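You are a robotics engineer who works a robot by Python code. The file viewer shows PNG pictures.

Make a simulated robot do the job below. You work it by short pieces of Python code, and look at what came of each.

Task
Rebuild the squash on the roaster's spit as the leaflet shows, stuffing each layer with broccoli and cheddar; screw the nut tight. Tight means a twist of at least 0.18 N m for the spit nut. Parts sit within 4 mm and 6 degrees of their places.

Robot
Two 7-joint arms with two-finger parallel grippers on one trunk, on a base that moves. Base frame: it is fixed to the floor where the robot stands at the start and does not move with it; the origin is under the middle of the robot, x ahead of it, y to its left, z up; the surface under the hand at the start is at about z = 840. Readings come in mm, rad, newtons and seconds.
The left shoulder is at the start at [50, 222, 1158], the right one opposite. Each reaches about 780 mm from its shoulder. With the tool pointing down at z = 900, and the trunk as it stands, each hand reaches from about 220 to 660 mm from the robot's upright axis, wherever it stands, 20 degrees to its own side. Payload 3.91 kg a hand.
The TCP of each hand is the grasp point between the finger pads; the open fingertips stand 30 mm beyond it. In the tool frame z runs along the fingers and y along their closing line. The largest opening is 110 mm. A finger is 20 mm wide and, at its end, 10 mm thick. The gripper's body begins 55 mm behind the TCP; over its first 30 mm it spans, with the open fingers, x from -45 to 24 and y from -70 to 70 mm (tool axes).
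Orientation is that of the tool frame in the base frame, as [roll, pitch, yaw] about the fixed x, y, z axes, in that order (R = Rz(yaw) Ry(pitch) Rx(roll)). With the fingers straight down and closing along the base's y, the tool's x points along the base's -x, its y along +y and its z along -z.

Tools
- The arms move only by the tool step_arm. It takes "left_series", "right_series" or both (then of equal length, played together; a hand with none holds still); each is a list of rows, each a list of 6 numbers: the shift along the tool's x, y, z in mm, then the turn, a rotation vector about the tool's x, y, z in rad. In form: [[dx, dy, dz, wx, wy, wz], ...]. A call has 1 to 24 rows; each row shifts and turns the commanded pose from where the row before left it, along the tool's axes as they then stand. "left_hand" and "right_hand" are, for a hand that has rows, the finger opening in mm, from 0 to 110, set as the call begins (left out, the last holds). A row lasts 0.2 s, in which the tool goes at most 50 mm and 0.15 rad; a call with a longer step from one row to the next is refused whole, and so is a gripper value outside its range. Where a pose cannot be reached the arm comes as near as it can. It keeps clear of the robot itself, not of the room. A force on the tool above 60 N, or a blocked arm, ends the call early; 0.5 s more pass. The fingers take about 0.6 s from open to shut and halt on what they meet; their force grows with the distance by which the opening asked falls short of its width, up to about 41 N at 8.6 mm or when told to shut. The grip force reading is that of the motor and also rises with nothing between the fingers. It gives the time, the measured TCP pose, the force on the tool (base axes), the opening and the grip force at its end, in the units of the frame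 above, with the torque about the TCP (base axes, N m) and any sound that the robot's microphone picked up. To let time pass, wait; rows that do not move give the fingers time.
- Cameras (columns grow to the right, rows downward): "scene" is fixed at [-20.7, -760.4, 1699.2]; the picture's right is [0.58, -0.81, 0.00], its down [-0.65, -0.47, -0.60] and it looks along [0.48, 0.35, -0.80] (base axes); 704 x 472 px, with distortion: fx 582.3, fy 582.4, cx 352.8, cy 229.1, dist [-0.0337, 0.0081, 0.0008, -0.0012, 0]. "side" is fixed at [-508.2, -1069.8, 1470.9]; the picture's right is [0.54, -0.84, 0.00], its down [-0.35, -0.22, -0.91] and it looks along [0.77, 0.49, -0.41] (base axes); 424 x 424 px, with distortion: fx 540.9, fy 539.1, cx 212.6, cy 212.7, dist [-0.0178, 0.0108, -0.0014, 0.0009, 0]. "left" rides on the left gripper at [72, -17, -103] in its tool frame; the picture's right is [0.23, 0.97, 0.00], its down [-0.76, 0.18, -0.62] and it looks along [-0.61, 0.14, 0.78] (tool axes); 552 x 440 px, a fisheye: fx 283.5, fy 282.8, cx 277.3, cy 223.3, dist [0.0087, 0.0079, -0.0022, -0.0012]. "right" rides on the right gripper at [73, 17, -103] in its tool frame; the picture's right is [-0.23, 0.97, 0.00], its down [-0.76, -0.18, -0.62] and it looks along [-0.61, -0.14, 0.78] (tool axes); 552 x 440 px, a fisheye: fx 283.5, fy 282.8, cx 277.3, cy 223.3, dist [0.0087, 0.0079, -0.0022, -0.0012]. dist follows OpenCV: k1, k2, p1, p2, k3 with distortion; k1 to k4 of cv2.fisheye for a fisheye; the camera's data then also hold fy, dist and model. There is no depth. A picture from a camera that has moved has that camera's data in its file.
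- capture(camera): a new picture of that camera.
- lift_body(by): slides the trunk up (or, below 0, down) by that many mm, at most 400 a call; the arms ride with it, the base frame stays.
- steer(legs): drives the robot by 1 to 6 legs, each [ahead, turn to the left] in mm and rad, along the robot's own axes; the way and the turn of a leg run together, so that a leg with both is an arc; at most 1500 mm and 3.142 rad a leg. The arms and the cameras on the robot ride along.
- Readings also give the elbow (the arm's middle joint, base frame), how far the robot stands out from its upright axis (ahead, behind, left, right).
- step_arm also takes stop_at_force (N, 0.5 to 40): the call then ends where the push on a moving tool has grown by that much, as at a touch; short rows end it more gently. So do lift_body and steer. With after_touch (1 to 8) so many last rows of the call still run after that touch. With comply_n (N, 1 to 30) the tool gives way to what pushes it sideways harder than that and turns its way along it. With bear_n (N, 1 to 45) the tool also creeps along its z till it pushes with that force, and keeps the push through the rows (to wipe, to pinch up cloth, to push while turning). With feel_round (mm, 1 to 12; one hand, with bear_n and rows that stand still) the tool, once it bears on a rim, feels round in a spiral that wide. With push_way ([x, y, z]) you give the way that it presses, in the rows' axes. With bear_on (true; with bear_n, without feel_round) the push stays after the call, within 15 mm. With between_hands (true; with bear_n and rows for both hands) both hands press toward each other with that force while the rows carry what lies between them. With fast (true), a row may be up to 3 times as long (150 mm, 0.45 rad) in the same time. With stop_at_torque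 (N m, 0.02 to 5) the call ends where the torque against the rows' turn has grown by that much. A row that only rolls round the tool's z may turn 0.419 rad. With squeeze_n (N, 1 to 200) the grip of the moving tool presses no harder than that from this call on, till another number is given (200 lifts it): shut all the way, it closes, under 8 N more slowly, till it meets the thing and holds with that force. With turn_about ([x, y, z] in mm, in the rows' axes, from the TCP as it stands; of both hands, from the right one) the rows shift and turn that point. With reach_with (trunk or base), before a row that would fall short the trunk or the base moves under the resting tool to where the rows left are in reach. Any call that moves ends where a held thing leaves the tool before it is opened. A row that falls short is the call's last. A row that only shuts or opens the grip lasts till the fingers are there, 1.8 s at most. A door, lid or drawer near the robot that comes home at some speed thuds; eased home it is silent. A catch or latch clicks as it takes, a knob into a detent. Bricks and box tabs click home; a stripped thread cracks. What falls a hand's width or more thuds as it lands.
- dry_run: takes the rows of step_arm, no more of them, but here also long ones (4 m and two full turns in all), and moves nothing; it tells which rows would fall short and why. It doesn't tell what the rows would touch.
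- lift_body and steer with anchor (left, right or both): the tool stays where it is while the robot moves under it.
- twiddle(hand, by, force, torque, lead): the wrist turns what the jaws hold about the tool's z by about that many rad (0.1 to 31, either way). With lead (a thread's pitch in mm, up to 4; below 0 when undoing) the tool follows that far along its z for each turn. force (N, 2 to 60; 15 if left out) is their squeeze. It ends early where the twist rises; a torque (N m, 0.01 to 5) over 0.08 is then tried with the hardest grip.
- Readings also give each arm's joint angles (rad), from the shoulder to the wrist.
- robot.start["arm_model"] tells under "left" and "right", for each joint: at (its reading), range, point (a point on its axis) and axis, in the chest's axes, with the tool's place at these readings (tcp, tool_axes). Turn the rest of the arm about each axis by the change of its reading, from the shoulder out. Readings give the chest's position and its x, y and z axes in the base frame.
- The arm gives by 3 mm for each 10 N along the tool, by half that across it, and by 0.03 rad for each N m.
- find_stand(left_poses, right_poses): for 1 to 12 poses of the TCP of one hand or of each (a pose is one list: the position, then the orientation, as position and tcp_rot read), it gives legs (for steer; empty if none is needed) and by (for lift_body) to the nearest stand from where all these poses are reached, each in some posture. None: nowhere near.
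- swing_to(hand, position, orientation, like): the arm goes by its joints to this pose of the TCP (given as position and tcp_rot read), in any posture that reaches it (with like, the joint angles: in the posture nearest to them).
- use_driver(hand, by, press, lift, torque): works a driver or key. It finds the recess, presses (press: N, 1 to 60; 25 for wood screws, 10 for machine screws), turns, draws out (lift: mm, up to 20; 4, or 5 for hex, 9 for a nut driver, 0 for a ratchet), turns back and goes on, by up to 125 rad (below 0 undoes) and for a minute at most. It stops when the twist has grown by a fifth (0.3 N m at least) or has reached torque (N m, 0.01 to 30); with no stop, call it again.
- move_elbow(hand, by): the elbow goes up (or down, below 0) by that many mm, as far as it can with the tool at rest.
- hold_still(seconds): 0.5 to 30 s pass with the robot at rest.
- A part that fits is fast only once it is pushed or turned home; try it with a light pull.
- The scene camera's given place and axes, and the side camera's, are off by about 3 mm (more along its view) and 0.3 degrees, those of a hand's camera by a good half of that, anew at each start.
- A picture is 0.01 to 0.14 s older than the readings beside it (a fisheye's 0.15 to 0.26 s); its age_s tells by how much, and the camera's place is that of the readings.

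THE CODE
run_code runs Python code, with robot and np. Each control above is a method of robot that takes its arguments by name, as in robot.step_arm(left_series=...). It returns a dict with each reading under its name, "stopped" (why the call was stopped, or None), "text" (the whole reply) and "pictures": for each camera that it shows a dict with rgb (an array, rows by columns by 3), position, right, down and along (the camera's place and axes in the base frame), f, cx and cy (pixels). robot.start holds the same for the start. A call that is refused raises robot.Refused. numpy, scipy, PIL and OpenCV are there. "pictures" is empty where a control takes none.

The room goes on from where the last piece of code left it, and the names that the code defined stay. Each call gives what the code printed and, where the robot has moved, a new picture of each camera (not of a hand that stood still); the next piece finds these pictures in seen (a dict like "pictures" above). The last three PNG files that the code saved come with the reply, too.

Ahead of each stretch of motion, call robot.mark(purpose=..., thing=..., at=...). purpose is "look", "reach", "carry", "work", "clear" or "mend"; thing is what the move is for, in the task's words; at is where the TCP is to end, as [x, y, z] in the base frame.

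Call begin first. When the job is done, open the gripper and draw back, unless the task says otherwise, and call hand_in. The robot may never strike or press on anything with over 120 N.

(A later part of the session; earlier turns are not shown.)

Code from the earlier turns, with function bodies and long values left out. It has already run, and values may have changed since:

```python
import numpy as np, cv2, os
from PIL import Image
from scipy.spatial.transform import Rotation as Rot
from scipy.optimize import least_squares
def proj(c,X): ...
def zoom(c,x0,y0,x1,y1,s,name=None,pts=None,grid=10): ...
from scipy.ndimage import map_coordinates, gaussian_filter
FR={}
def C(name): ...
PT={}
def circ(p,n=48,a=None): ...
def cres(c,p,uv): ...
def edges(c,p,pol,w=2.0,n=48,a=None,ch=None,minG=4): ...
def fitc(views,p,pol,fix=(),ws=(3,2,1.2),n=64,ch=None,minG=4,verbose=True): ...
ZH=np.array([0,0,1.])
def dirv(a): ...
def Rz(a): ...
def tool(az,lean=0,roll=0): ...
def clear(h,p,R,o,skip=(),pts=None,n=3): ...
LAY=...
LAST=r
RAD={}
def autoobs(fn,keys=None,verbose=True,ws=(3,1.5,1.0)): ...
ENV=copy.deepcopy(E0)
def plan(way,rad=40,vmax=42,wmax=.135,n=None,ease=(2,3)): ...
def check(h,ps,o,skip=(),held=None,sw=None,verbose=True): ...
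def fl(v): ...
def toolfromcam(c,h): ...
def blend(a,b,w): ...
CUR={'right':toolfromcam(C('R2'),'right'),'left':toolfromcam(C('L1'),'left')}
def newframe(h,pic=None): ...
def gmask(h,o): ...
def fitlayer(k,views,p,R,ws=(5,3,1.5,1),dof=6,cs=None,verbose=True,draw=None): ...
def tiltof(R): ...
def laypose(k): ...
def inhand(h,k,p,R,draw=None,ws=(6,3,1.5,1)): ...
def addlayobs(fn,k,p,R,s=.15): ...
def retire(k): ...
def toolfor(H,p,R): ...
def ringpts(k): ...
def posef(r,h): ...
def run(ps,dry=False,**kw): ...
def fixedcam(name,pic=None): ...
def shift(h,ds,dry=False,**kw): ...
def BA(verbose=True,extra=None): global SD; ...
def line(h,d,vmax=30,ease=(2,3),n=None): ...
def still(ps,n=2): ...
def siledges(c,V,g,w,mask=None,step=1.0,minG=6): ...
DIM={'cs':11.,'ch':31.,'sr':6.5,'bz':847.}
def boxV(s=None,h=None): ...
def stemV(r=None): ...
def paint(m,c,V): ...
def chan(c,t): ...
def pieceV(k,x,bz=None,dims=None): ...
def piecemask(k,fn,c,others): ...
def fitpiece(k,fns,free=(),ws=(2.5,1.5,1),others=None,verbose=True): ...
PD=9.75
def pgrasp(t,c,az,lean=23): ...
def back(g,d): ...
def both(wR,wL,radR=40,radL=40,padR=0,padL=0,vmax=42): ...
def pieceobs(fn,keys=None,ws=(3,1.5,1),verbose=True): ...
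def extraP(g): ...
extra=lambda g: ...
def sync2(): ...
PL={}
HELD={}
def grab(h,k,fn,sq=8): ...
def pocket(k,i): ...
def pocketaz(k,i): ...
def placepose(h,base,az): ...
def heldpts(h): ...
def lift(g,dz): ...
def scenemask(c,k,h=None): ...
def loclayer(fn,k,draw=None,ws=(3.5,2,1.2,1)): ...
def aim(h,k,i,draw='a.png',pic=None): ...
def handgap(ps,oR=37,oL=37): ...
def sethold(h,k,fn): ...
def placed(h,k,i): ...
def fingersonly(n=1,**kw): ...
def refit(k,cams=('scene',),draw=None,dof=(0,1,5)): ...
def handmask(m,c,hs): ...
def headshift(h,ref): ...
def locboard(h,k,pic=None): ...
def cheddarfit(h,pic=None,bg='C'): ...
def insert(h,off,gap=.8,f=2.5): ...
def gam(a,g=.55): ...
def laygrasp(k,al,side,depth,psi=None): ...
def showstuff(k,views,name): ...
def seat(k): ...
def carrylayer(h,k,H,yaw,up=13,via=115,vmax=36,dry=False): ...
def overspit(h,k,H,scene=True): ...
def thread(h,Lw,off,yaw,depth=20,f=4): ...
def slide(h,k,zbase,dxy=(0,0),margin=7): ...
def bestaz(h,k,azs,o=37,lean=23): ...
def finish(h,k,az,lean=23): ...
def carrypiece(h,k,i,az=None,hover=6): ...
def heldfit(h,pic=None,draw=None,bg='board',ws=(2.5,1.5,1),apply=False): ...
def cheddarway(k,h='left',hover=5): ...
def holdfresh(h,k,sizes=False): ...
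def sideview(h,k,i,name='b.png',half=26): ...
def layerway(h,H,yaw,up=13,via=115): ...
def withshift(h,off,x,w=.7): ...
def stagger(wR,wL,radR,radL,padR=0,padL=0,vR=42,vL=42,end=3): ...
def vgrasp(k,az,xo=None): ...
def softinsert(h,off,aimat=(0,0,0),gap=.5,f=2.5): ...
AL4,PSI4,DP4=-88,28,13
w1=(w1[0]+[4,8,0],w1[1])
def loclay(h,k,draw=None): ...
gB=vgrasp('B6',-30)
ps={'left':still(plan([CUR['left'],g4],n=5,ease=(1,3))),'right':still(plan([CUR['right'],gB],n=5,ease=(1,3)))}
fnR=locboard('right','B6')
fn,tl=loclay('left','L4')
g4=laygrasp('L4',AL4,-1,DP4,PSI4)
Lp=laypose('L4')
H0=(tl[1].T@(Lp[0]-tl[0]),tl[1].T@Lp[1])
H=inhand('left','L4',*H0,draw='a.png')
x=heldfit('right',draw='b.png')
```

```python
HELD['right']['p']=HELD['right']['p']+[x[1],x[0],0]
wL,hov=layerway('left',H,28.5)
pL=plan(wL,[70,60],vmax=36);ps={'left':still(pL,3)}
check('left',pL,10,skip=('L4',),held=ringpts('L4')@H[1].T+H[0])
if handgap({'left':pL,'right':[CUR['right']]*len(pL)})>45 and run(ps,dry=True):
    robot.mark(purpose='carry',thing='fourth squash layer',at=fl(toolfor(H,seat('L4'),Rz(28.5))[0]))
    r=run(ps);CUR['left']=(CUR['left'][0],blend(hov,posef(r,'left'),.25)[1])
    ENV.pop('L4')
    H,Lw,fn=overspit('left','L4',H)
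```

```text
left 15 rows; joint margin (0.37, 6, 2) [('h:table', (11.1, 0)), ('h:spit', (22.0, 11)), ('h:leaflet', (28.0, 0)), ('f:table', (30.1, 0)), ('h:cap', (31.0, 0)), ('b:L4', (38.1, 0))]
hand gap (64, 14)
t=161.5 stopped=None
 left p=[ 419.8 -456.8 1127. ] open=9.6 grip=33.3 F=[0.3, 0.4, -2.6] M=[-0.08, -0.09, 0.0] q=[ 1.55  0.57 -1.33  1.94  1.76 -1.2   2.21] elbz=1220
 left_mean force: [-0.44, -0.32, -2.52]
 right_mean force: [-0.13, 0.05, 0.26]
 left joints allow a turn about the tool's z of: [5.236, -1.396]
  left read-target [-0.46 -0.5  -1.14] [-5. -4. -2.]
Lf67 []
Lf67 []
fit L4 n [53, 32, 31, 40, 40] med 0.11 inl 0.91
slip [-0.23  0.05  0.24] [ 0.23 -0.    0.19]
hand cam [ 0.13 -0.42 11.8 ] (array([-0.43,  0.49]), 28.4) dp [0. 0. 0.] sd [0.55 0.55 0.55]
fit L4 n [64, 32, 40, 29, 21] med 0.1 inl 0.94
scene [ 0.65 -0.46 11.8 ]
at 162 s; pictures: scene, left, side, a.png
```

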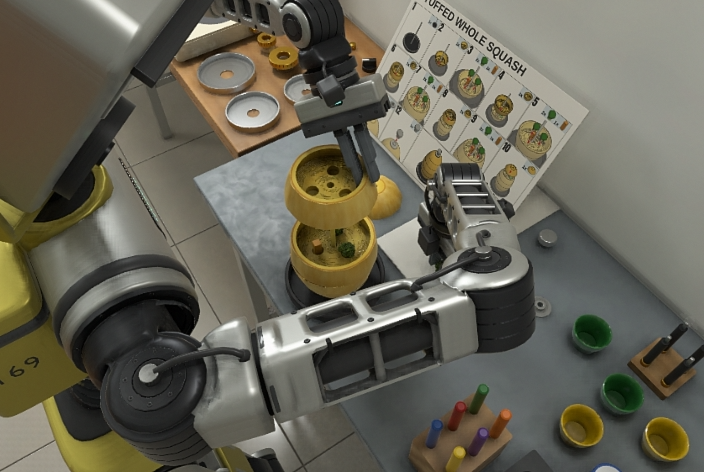

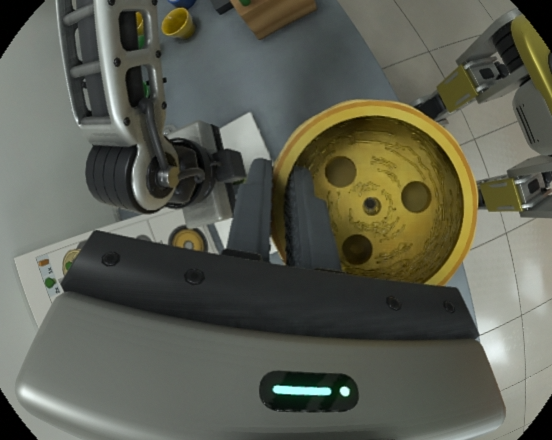

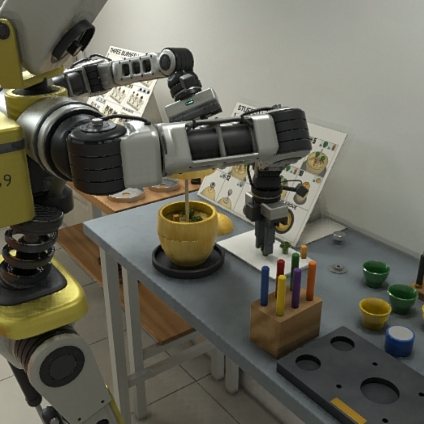

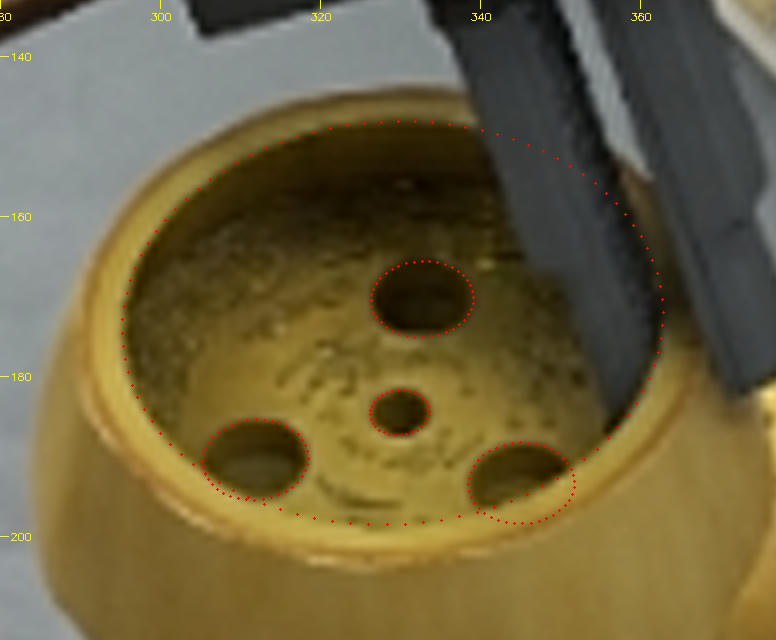

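```python
c=C(fn);u=proj(c,PT['tip'])[0];print(u)
hb=circ([0,0,0,5.1],32)@Lw[1].T+Lw[0]
Image.fromarray(gam(zoom(c,int(u[0])-14,int(u[1])-14,int(u[0])+14,int(u[1])+14,30,pts=np.vstack([proj(c,circ([*PT['tip'],2.9],24)),proj(c,hb)]),grid=5),.7)).save('a.png')
f=fitc if False else None
e=edges(c,[*PT['tip'],2.9],-1,1.5,n=32,minG=3);print(len(e))
s=least_squares(lambda y:cres(c,[y[0],y[1],PT['tip'][2],y[2]],e),[*PT['tip'][:2],2.9],loss='cauchy',f_scale=.3);print(s.x-[*PT['tip'][:2],0],np.median(np.abs(s.fun)));print('hole - seen tip',Lw[0][:2]-s.x[:2])
```

```text
[369.67 204.03]
0
numpy/_core/fromnumeric.py:3860: RuntimeWarning: Mean of empty slice.
  return _methods._mean(a, axis=axis, dtype=dtype,
numpy/_core/_methods.py:144: RuntimeWarning: invalid value encountered in scalar divide
  ret = ret.dtype.type(ret / rcount)
[0.  0.  2.9] nan
hole - seen tip [ 0.13 -0.42]
at 162 s; pictures: a.png
```

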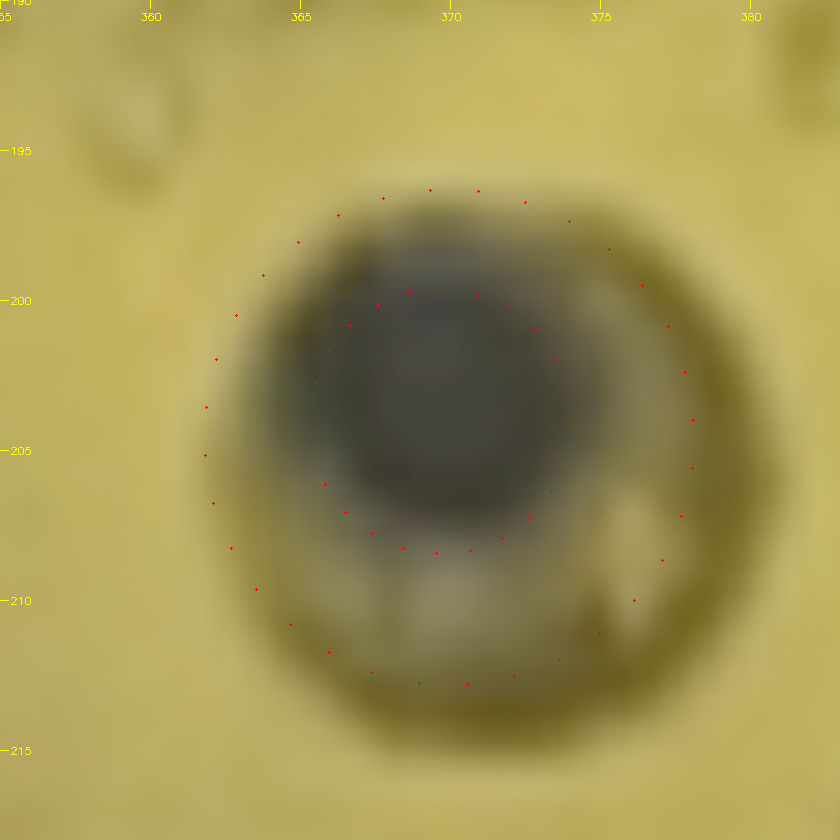

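```python
r=thread('left',Lw,np.array([.52,-.35,11.8]),28.5)
if r['stopped'] is None:
    H,Lw,fn=overspit('left','L4',H)
    drop=Lw[0][2]-seat('L4')[2];print(drop)
    check('left',line('left',[0,0,-drop],vmax=12),19,skip=('L4',))
    handgap({'left':line('left',[0,0,-drop],n=5),'right':[CUR['right']]*5})
```

```text
t=163.9 stopped=stopped in row 9 (left hand): the force on the tool changed by as much as was asked; the commanded pose now lies on the row's line, as far along as the tool got
 left p=[ 420.3 -455.9 1102.4] open=9.6 grip=33.5 F=[0.3, -0.1, -2.7] M=[-0.11, -0.05, -0.01] q=[ 1.5   0.57 -1.35  1.95  1.72 -1.17  2.21] elbz=1205
 left joints allow a turn about the tool's z of: [5.236, -1.396]
 stopped in row 9 (left hand): the force on the tool changed by as much as was asked; the commanded pose now lies on the row's line, as far along as the tool got
  left read-target [0.36 0.64 7.18] [-2.  1. -4.]
at 164 s; pictures: scene, left, side
```

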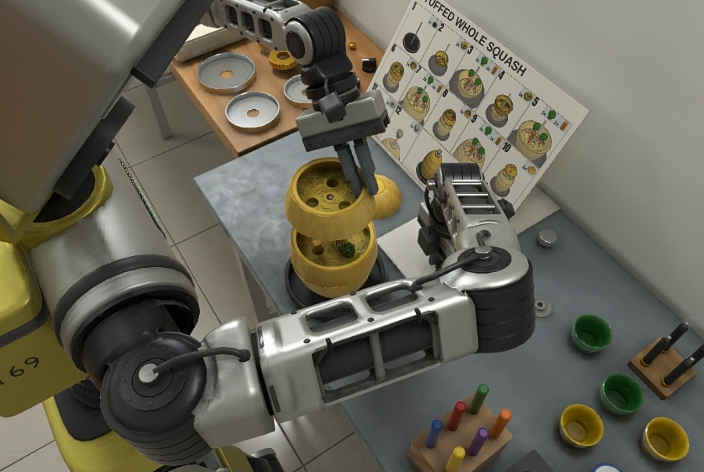

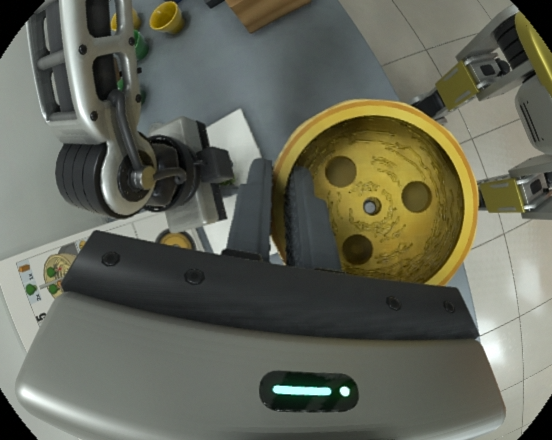

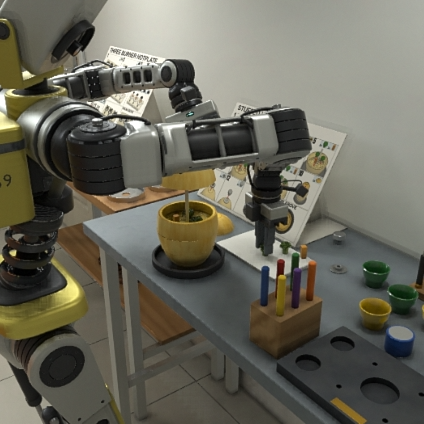

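```python
H,Lw,fn=overspit('left','L4',H)
c=C(fn);u=proj(c,PT['tip'])[0];print(u)
hb=circ([0,0,LAY['L4']['fl'],5.1],32)@Lw[1].T+Lw[0]
Image.fromarray(gam(zoom(c,int(u[0])-14,int(u[1])-14,int(u[0])+14,int(u[1])+14,30,pts=np.vstack([proj(c,circ([*PT['tip'],2.9],24)),proj(c,hb)]),grid=5),.8)).save('b.png')
```

```text
Lf68 []
Lf68 []
fit L4 n [53, 32, 31, 40, 40] med 0.11 inl 0.9
slip [ 0.31  0.01 -0.4 ] [-0.26  0.02 -0.24]
hand cam [ -1.34   0.92 -12.71] (array([ 0.38, -0.41]), 28.4) dp [0. 0. 0.] sd [0.55 0.55 0.55]
fit L4 n [64, 32, 40, 30, 22] med 0.1 inl 0.91
scene [ -1.41   0.42 -12.71]
[369.06 206.1 ]
at 164 s; pictures: a.png, b.png
```

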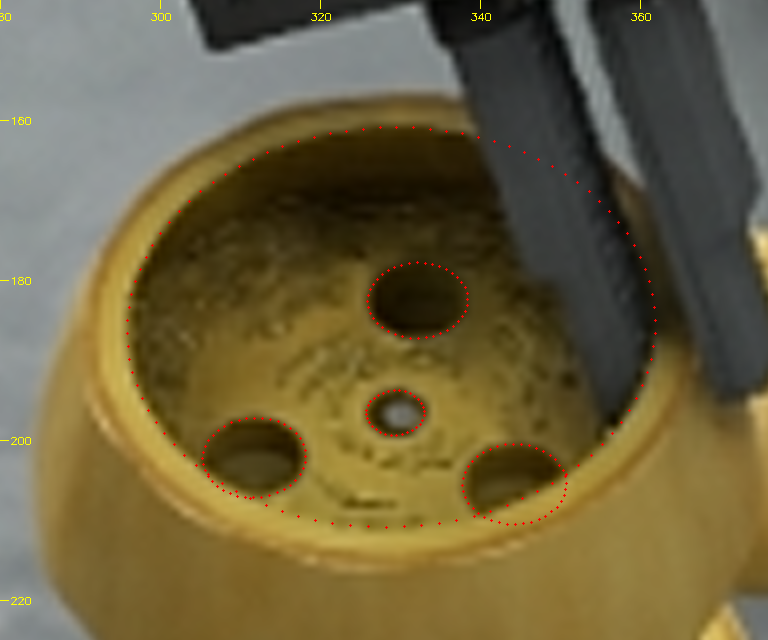

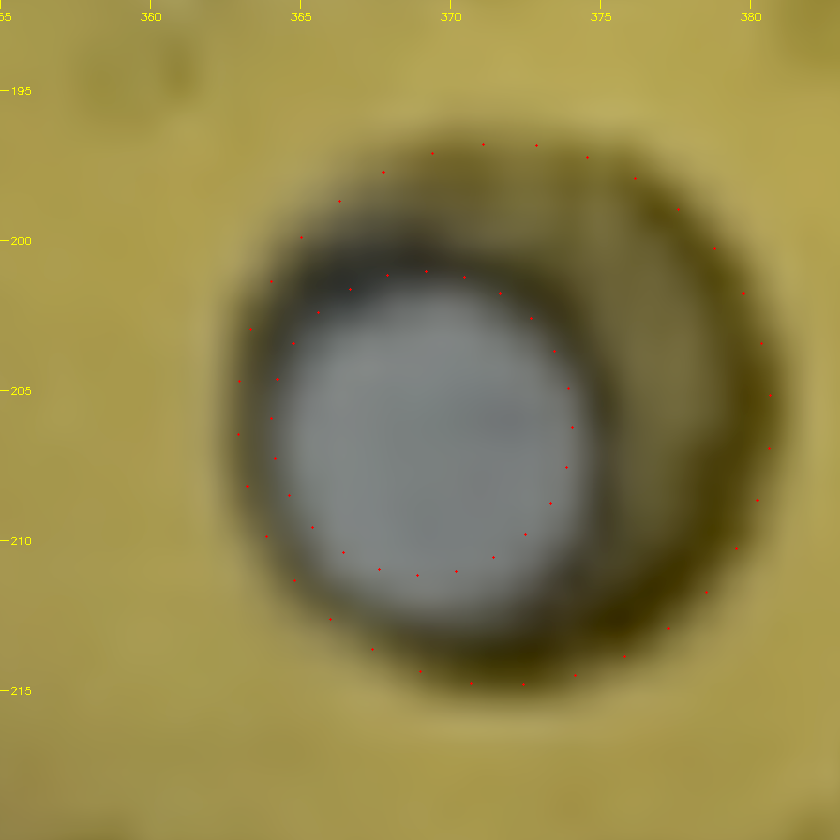

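```python
drop=Lw[0][2]-seat('L4')[2];print(drop)
check('left',line('left',[1.3,-.5,-drop],vmax=12),19,skip=('L4',))
handgap({'left':line('left',[0,0,-drop],n=5),'right':[CUR['right']]*5})
dxy=np.array([1.25,-.5,0])
r=shift('left',[dxy*.8+[0,0,-.5],dxy+[0,0,-3]]+[dxy+[0,0,-z] for z in list(np.linspace(3,drop-7,15)[1:])+[drop-7+z for z in (2.5,4.5,6.2,7.6,9,10.5)]],stop_at_force=4)
H,Lw,fn=overspit('left','L4',H);print(Lw[0],seat('L4'))
```

```text
80.87075584825925
left 10 rows; joint margin (0.56, 4, 5) [('f:spit', (11.9, 5)), ('b:spit', (11.9, 9)), ('f:L3', (23.3, 9)), ('f:inB7', (25.9, 9)), ('f:inB2', (38.4, 9)), ('f:inC3', (56.9, 9))]
hand gap (46, 4)
t=168.6 stopped=stopped in row 21 (left hand): the force on the tool changed by as much as was asked; the commanded pose now lies on the row's line, as far along as the tool got
 left p=[ 421.7 -456.  1022.4] open=9.6 grip=33.6 F=[0.0, 0.5, -2.4] M=[-0.09, -0.06, 0.01] q=[ 1.35  0.58 -1.44  1.94  1.56 -1.06  2.15] elbz=1162
 left joints allow a turn about the tool's z of: [5.061, -0.873]
 stopped in row 21 (left hand): the force on the tool changed by as much as was asked; the commanded pose now lies on the row's line, as far along as the tool got
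  left read-target [1.22 0.4  4.87] [-2.  1. -4.]
Lf69 []
Lf69 []
fit L4 n [53, 22, 31, 40, 40] med 0.1 inl 0.91
slip [-0.2  -0.15  0.44] [0.48 0.2  0.28]
hand cam [  0.91   0.55 -92.56] (array([0.24, 0.18]), 28.3) dp [0. 0. 0.] sd [0.55 0.55 0.55]
fit L4 n [64, 27, 15, 36, 25] med 0.11 inl 0.89
scene [  0.73   0.52 -92.56]
[ 389.04 -425.31  969.38] [ 388.13 -425.85  968.37]
at 169 s; pictures: scene, left, side, a.png
```

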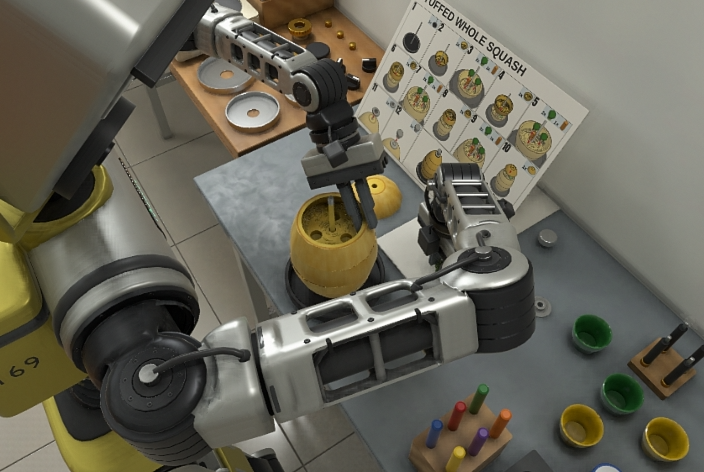

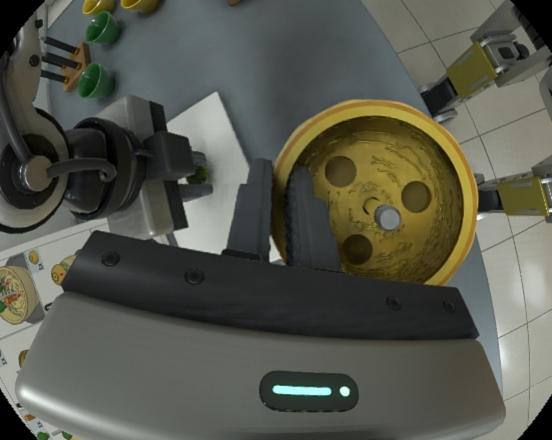

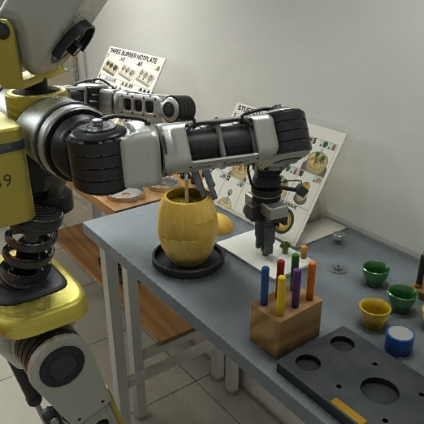

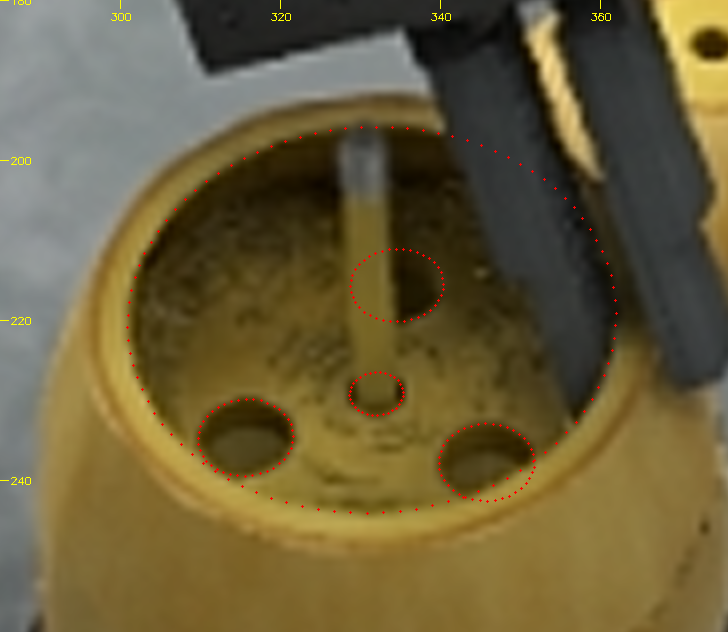

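```python
a=gam(zoom(fixedcam('scene'),280,190,390,320,6),.8);b=gam(zoom(fixedcam('side'),148,175,228,285,7),.8)
Image.fromarray(np.hstack([a[:770],b[:770]])).save('a.png')
PL['L4']=(np.array([*Lw[0][:2],969.0]),Rz(28.3));ENV['L4']=('L4',PL['L4'][0])
c0=CUR['left']
for d in (10,20,30,40): print(d,clear('left',*back(c0,d),18,(),None,3))
print(clear('left',*c0,18,(),None,3))
print(PT['cap'],RAD['cap'],ENV['cap'])
```

```text
10 [(3.2, 'f:L4'), (13.4, 'f:spit'), (22.6, 'b:spit')]
20 [(3.3, 'f:L4'), (13.4, 'f:spit'), (32.3, 'b:spit')]
30 [(7.5, 'f:L4'), (13.7, 'f:spit'), (42.1, 'b:spit')]
40 [(15.0, 'f:L4'), (15.7, 'f:spit'), (52.0, 'b:spit')]
[(3.0, 'f:L4'), (13.4, 'f:spit'), (13.4, 'b:spit')]
[ 579.01 -376.06  873.35] 4.9 ('cap', array([ 579.01, -376.06,  839.91]))
at 169 s; pictures: a.png
```

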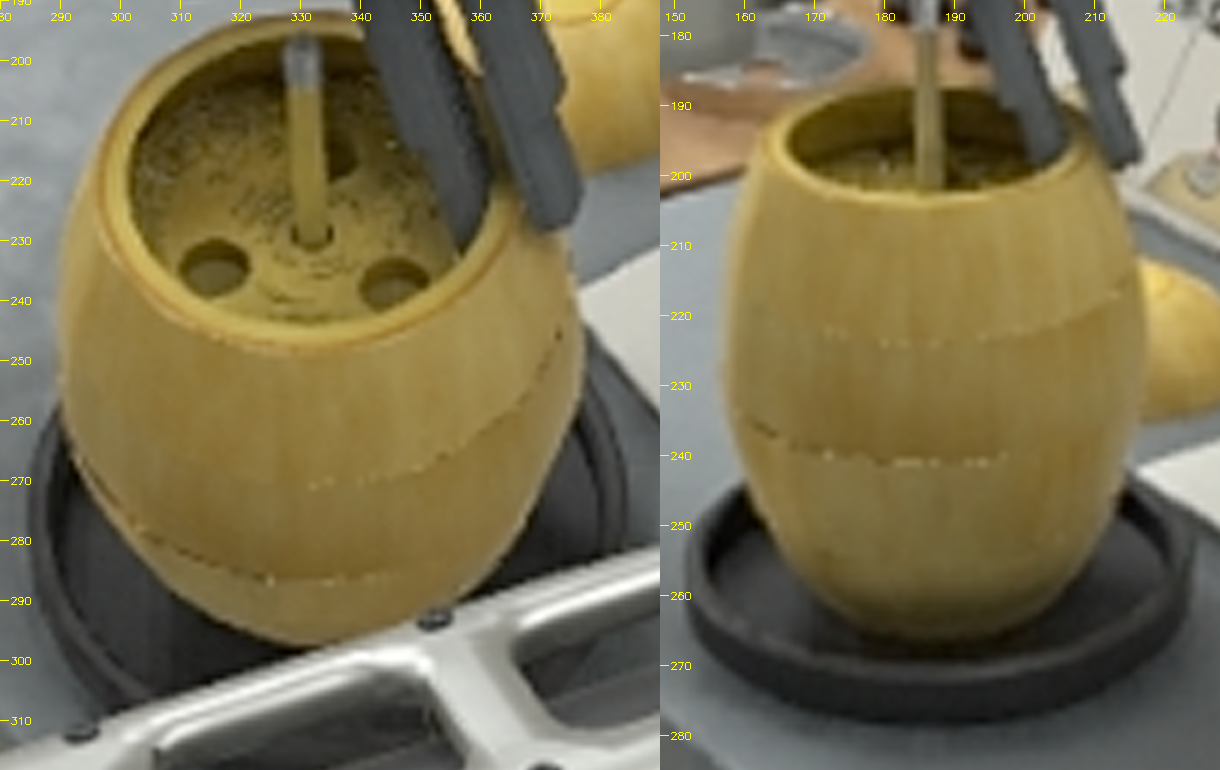

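```python
def outline(c,ctr,z,r0,w=3.,chw=(.5,.5,-1),n=360,minG=6):
    a=np.linspace(0,2*np.pi,n,endpoint=False);g=gaussian_filter(c['rgb'].astype(float)@np.array(chw),.5);s=np.arange(-w,w+.01,.05);out=[]
    for ai in a:
        X=np.c_[ctr[0]+(r0+s)*np.cos(ai),ctr[1]+(r0+s)*np.sin(ai),np.full(len(s),z)];uv=proj(c,X)
        if uv.min()<3 or uv[:,0].max()>g.shape[1]-4 or uv[:,1].max()>g.shape[0]-4: continue
        v=map_coordinates(g,[uv[:,1],uv[:,0]],order=1);d=v[:-24]-v[24:];j=d.argmax()
        if 0<j<len(d)-1 and d[j]>minG: out.append((np.degrees(ai),r0+s[j+12],d[j]))
    return np.array(out)
import matplotlib;matplotlib.use('Agg');import matplotlib.pyplot as plt
fig,ax=plt.subplots(2,1,figsize=(14,9))
for f_ in ('Lf64','Lf66','Rf48','Rf49'):
    o=outline(C(f_),PT['cap'],DIM['bz']-9.8,53.5,w=4.5);ax[0].plot(o[:,0],o[:,1],'.',label=f_)
for f_ in ('Lf64','Lf66'):
    o=outline(C(f_),PT['L4rim'],PT['L4rim'][2],54.5,w=4.5);ax[1].plot(o[:,0],o[:,1],'.',label=f_)
for a in ax: a.grid();a.legend();a.set_xticks(range(0,361,15))
plt.tight_layout();plt.savefig('a.png')
```

```text
Traceback (most recent call last):
  File "code137", line 9, in <module>
    import matplotlib;matplotlib.use('Agg');import matplotlib.pyplot as plt
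    ^^^^^^^^^^^^^^^^^
ModuleNotFoundError: No module named 'matplotlib'
at 169 s; pictures: none, as the robot has not moved
```

```python
from PIL import ImageDraw
def unwrap(c,ctr,z,r0,w=6,sx=3.6,sy=18):
    a=np.radians(np.arange(0,360*sx)/sx);s=r0+w-np.arange(0,2*w*sy)/sy
    X=np.stack([ctr[0]+s[:,None]*np.cos(a),ctr[1]+s[:,None]*np.sin(a),np.full((len(s),len(a)),z)],-1);uv=proj(c,X.reshape(-1,3)).reshape(len(s),len(a),2).astype(np.float32)
    im=Image.fromarray(cv2.remap(c['rgb'],uv[...,0],uv[...,1],cv2.INTER_CUBIC));d=ImageDraw.Draw(im)
    for t in range(0,360,15): d.line([(t*sx,0),(t*sx,8)],fill='red');d.text((t*sx+2,8),str(t),fill='red')
    for r_ in range(int(r0-w)+1,int(r0+w)+1):
        y=(r0+w-r_)*sy;d.text((0,y-5),str(r_),fill='blue')
        for t in range(15,360,15): d.point([(t*sx,y)],fill='blue')
    return np.array(im)
zt=PT['cap'][2]-33.4;print(zt)
Image.fromarray(np.vstack([unwrap(C(f_),PT['cap'],zt,53.5) for f_ in ('Lf64','Lf66','Rf49')]+[unwrap(C('Lf64'),PT['L4rim'],PT['L4rim'][2],53.5)])).save('a.png')
zoom(C('Lf66'),120,30,270,185,6,'b.png')
```

```text
839.9459771520237
at 169 s; pictures: a.png, b.png
```

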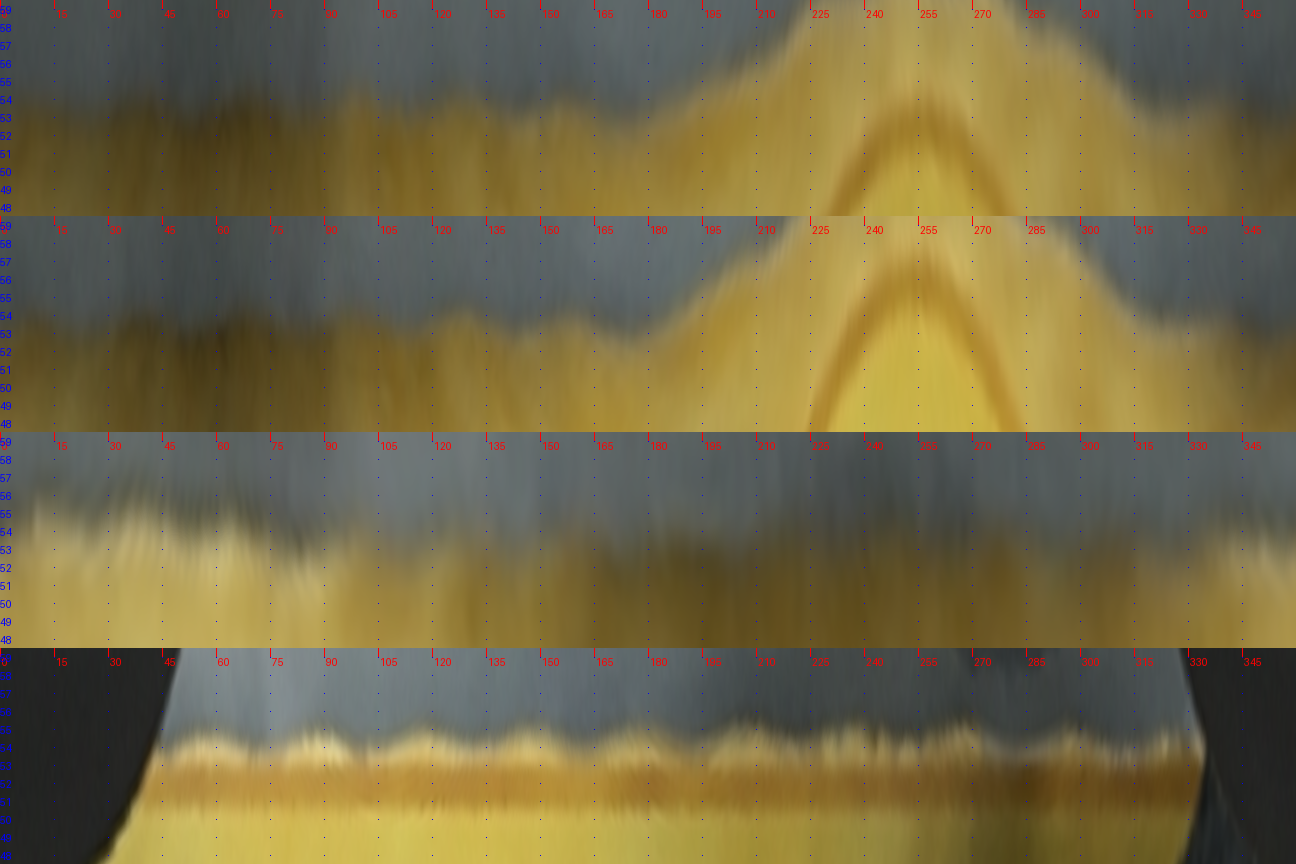

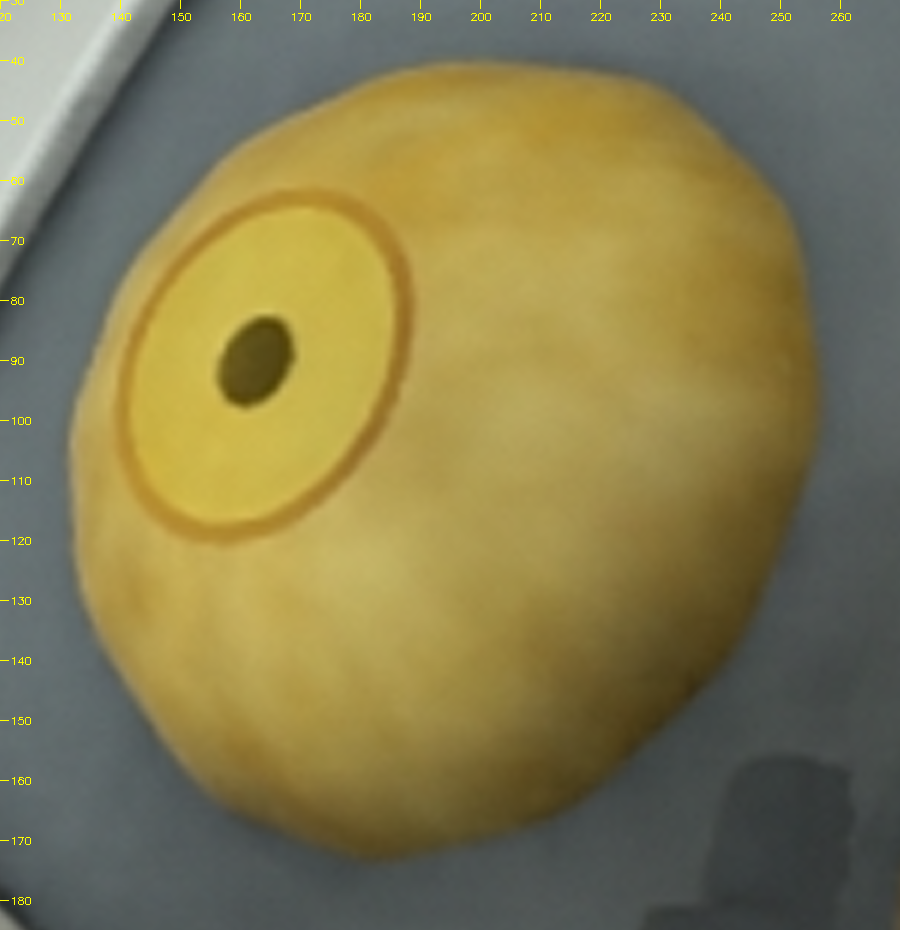

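```python
c0=CUR['left'];w1=back(c0,48)
sbL=(np.array([545,-262,1030.]),tool(125,0))
wL=[c0,w1,(np.array([480,-350,1075.]),blend(c0,sbL,.4)[1]),sbL]
def vway(h,k,i,az,hover=5,appr=None):
    hv=placepose(h,pocket(k,i)+ZH*hover,az);c0=CUR[h];top_=lift(hv,42-hover);appr=pocketaz(k,i) if appr is None else appr
    w1=(np.array([*c0[0][:2],top_[0][2]-35]),c0[1]);w2=(top_[0]+dirv(appr)*58+ZH*4,blend(c0,hv,.85)[1])
    return [c0,w1,w2,top_,hv],hv
wR,hv=vway('right','L4',0,pocketaz('L4',0),appr=-5)
ps=stagger(wR,wL,[60,35,20],[25,60],padR=3,vR=38,end=3);print(len(ps['right']))
check('left',[c0]+ps['left'],18);check('right',ps['right'],26.5,held=heldpts('right'));handgap(ps);print(run(ps,dry=True))
check('right',[lift(hv,-14)],31)
```

```text
21
left 22 rows; joint margin (0.31, 6, 21) [('f:L4', (3.0, 0)), ('f:spit', (13.4, 0)), ('b:spit', (13.4, 0)), ('f:L3', (24.4, 0)), ('f:inB7', (27.8, 0)), ('b:L4', (28.2, 0))]
right 21 rows; joint margin (0.47, 3, 0) [('f:L4', (5.1, 17)), ('h:L4', (5.2, 17)), ('h:table', (9.8, 0)), ('h:spit', (10.3, 16)), ('f:spit', (14.4, 16)), ('h:B3', (22.3, 0))]
hand gap (49, 0)
True
right 1 rows; joint margin (0.56, 2, 0) [('f:L4', (2.4, 0)), ('b:spit', (11.7, 0)), ('f:spit', (16.0, 0)), ('f:inB2', (25.7, 0)), ('f:L3', (26.0, 0)), ('f:inB7', (30.1, 0))]
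at 169 s; pictures: scene, side
```

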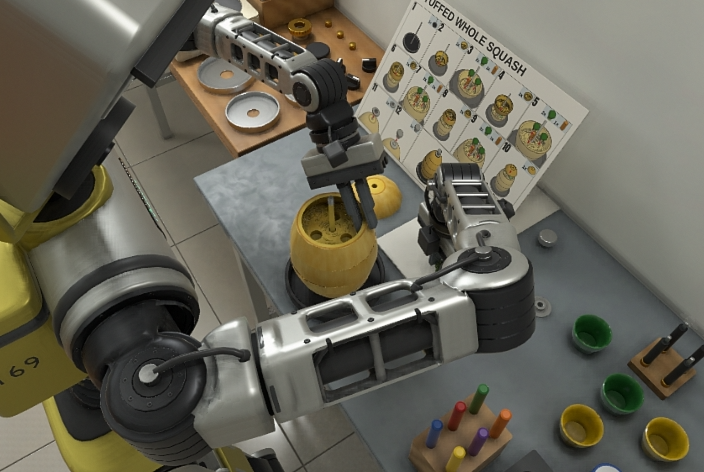

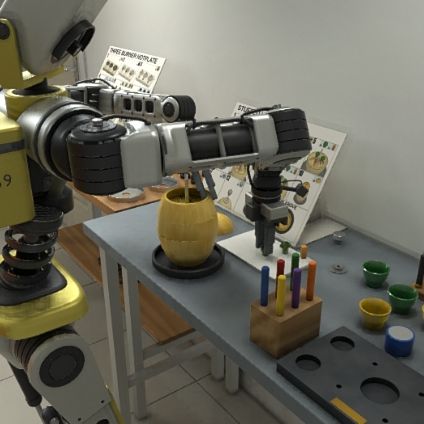

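```python
robot.mark(purpose='clear',thing='fourth squash layer',at=fl(w1[0]))
r=fingersonly(2,left_hand=17.5)
q=refit('L4',('scene','side'));PL['L4']=q;ENV['L4']=('L4',q[0])
wR,hv=vway('right','L4',0,pocketaz('L4',0),hover=11,appr=-5)
ps=stagger(wR,wL,[60,35,20],[25,60],padR=3,vR=38,end=3)
if run(ps,dry=True):
    robot.mark(purpose='carry',thing='broccoli into the fourth layer',at=fl(lift(hv,-20)[0]))
    r=run(ps)
    q=refit('L4',('scene','side'));PL['L4']=q;ENV['L4']=('L4',q[0])
    off,x=aim('right','L4',0)
```

```text
t=169.4 None {'left': (17.5, 0.0, [0.8, 0.1, -0.4])}
fit L4 n [56, 15, 36, 22, 55] med 0.1 inl 0.84
layer moved [0.19 0.06 0.  ] yaw 28.7
t=173.7 stopped=None
 right p=[ 409.  -417.8 1040.2] open=26.3 grip=9.3 F=[0.5, -0.1, -0.3] M=[0.0, 0.02, 0.01] q=[ 1.86  0.19 -1.83  1.81 -1.33  1.31  0.69] elbz=1296
 left p=[ 544.4 -263.5 1030.4] open=17.5 grip=0.0 F=[0.2, -0.8, 1.0] M=[0.02, -0.05, -0.01] q=[ 1.48  0.87 -1.45  1.86  1.53 -1.64  0.39] elbz=1200
 left_mean force: [-0.24, -0.14, 0.01]
 right_mean force: [0.12, 0.19, -0.48]
 left joints allow a turn about the tool's z of: [3.316, -2.618]
 right joints allow a turn about the tool's z of: [2.793, -3.665]
  right read-target [ 0.13 -3.08  1.65] [ 2. -2. -4.]
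  left read-target [-0.38 -1.56  0.43] [ 4. -0.  0.]
fit L4 n [64, 36, 26, 68, 10] med 0.11 inl 0.77
layer moved [-0.05  0.03  0.  ] yaw 28.8
few edges
loc L4 [94, 5, 15] med 0.1 inl 0.91 dp [-1.12 -1.22  0.73] [-1.5  0.7  0.9] marks 2
piece base - pocket mouth [ 0.34 -1.08 11.14] tilt (array([-0.06, -0.01]), 58.5) cmd err [ 0.07  2.07 -1.52]
at 174 s; pictures: scene, right, left, side, a.png
```

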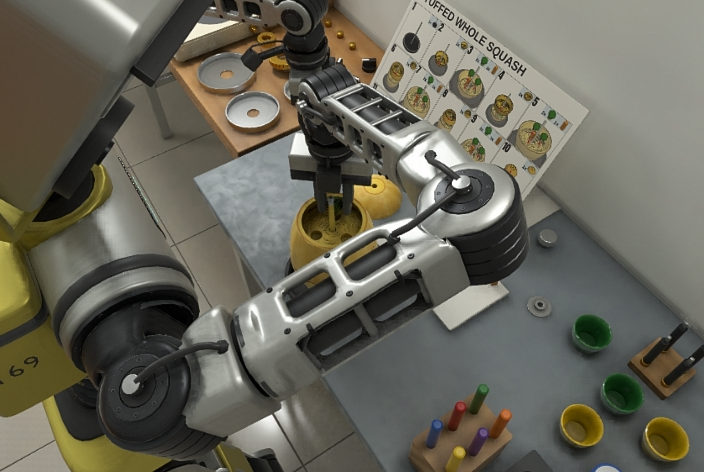

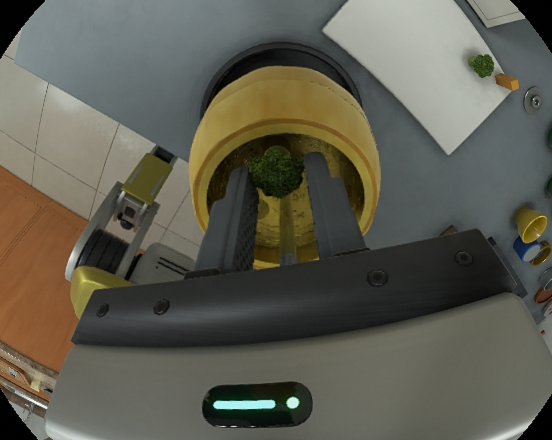

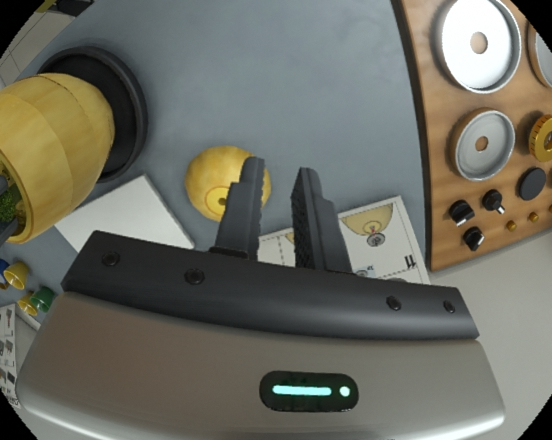

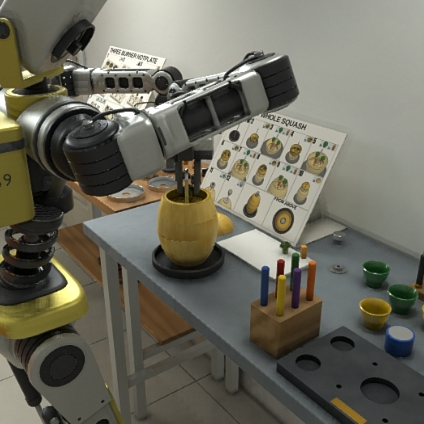

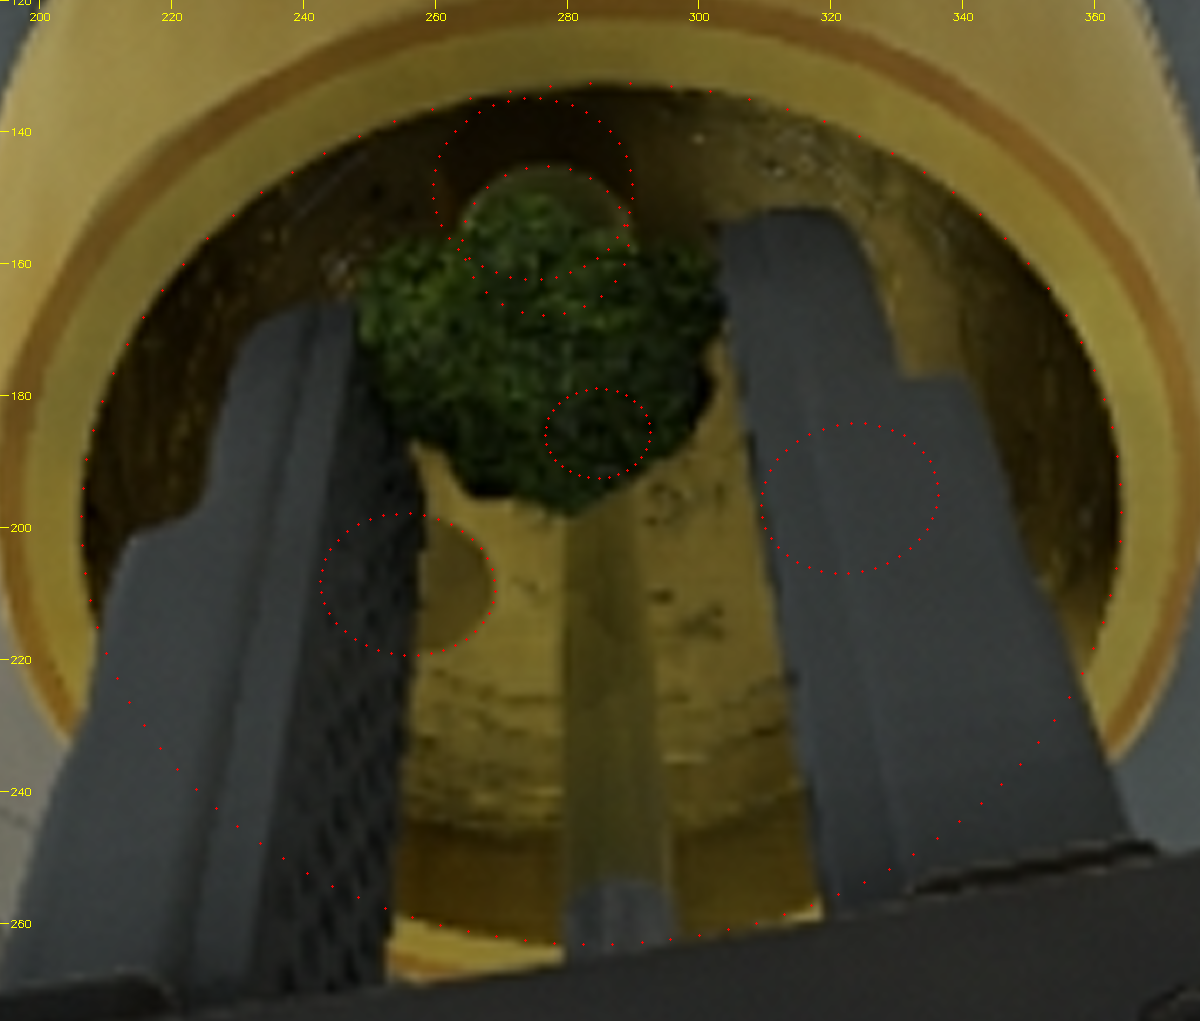

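```python
def deepinsert(h,off,gap=.6,f=2.5):
    d=-off*[1,1,0];D=off[2]+PD-gap;e=off[2];z0=CUR[h][0][2];ref=robot.capture(camera=h)['pictures'][h]['rgb']
    zs=[e*.2,e*.55,e-1.5,e+1,e+4,e+7,D-.5,D]
    r=shift(h,[d+[0,0,-z] for z in zs],stop_at_force=f)
    print('went down',round(z0-posef(r,h)[0][2],1),'of',round(D,1));headshift(h,ref);return r
r=deepinsert('right',off)
off,x=aim('right','L4',0)
```

```text
t=175.5 stopped=None
 right p=[ 408.6 -414.3 1019.6] open=26.3 grip=9.5 F=[-0.8, -0.5, -0.3] M=[0.03, 0.02, -0.01] q=[ 1.83  0.18 -1.86  1.81 -1.37  1.28  0.7 ] elbz=1290
 right joints allow a turn about the tool's z of: [2.967, -3.665]
  right read-target [-0.13  0.35  1.21] [-0.  0. -1.]
went down 19.1 of 20.3
piece moved in the fingers (px) 0 0 0.82
few edges
loc L4 [68, 18] med 0.1 inl 0.97 dp [-0.74 -0.42 -0.17] [-1.8  0.6  1.7] marks 2
piece base - pocket mouth [ 0.18  1.1  -7.33] tilt (array([-0.04,  0.02]), 58.5) cmd err [0.25 0.99 1.34]
at 176 s; pictures: scene, right, side, a.png
```

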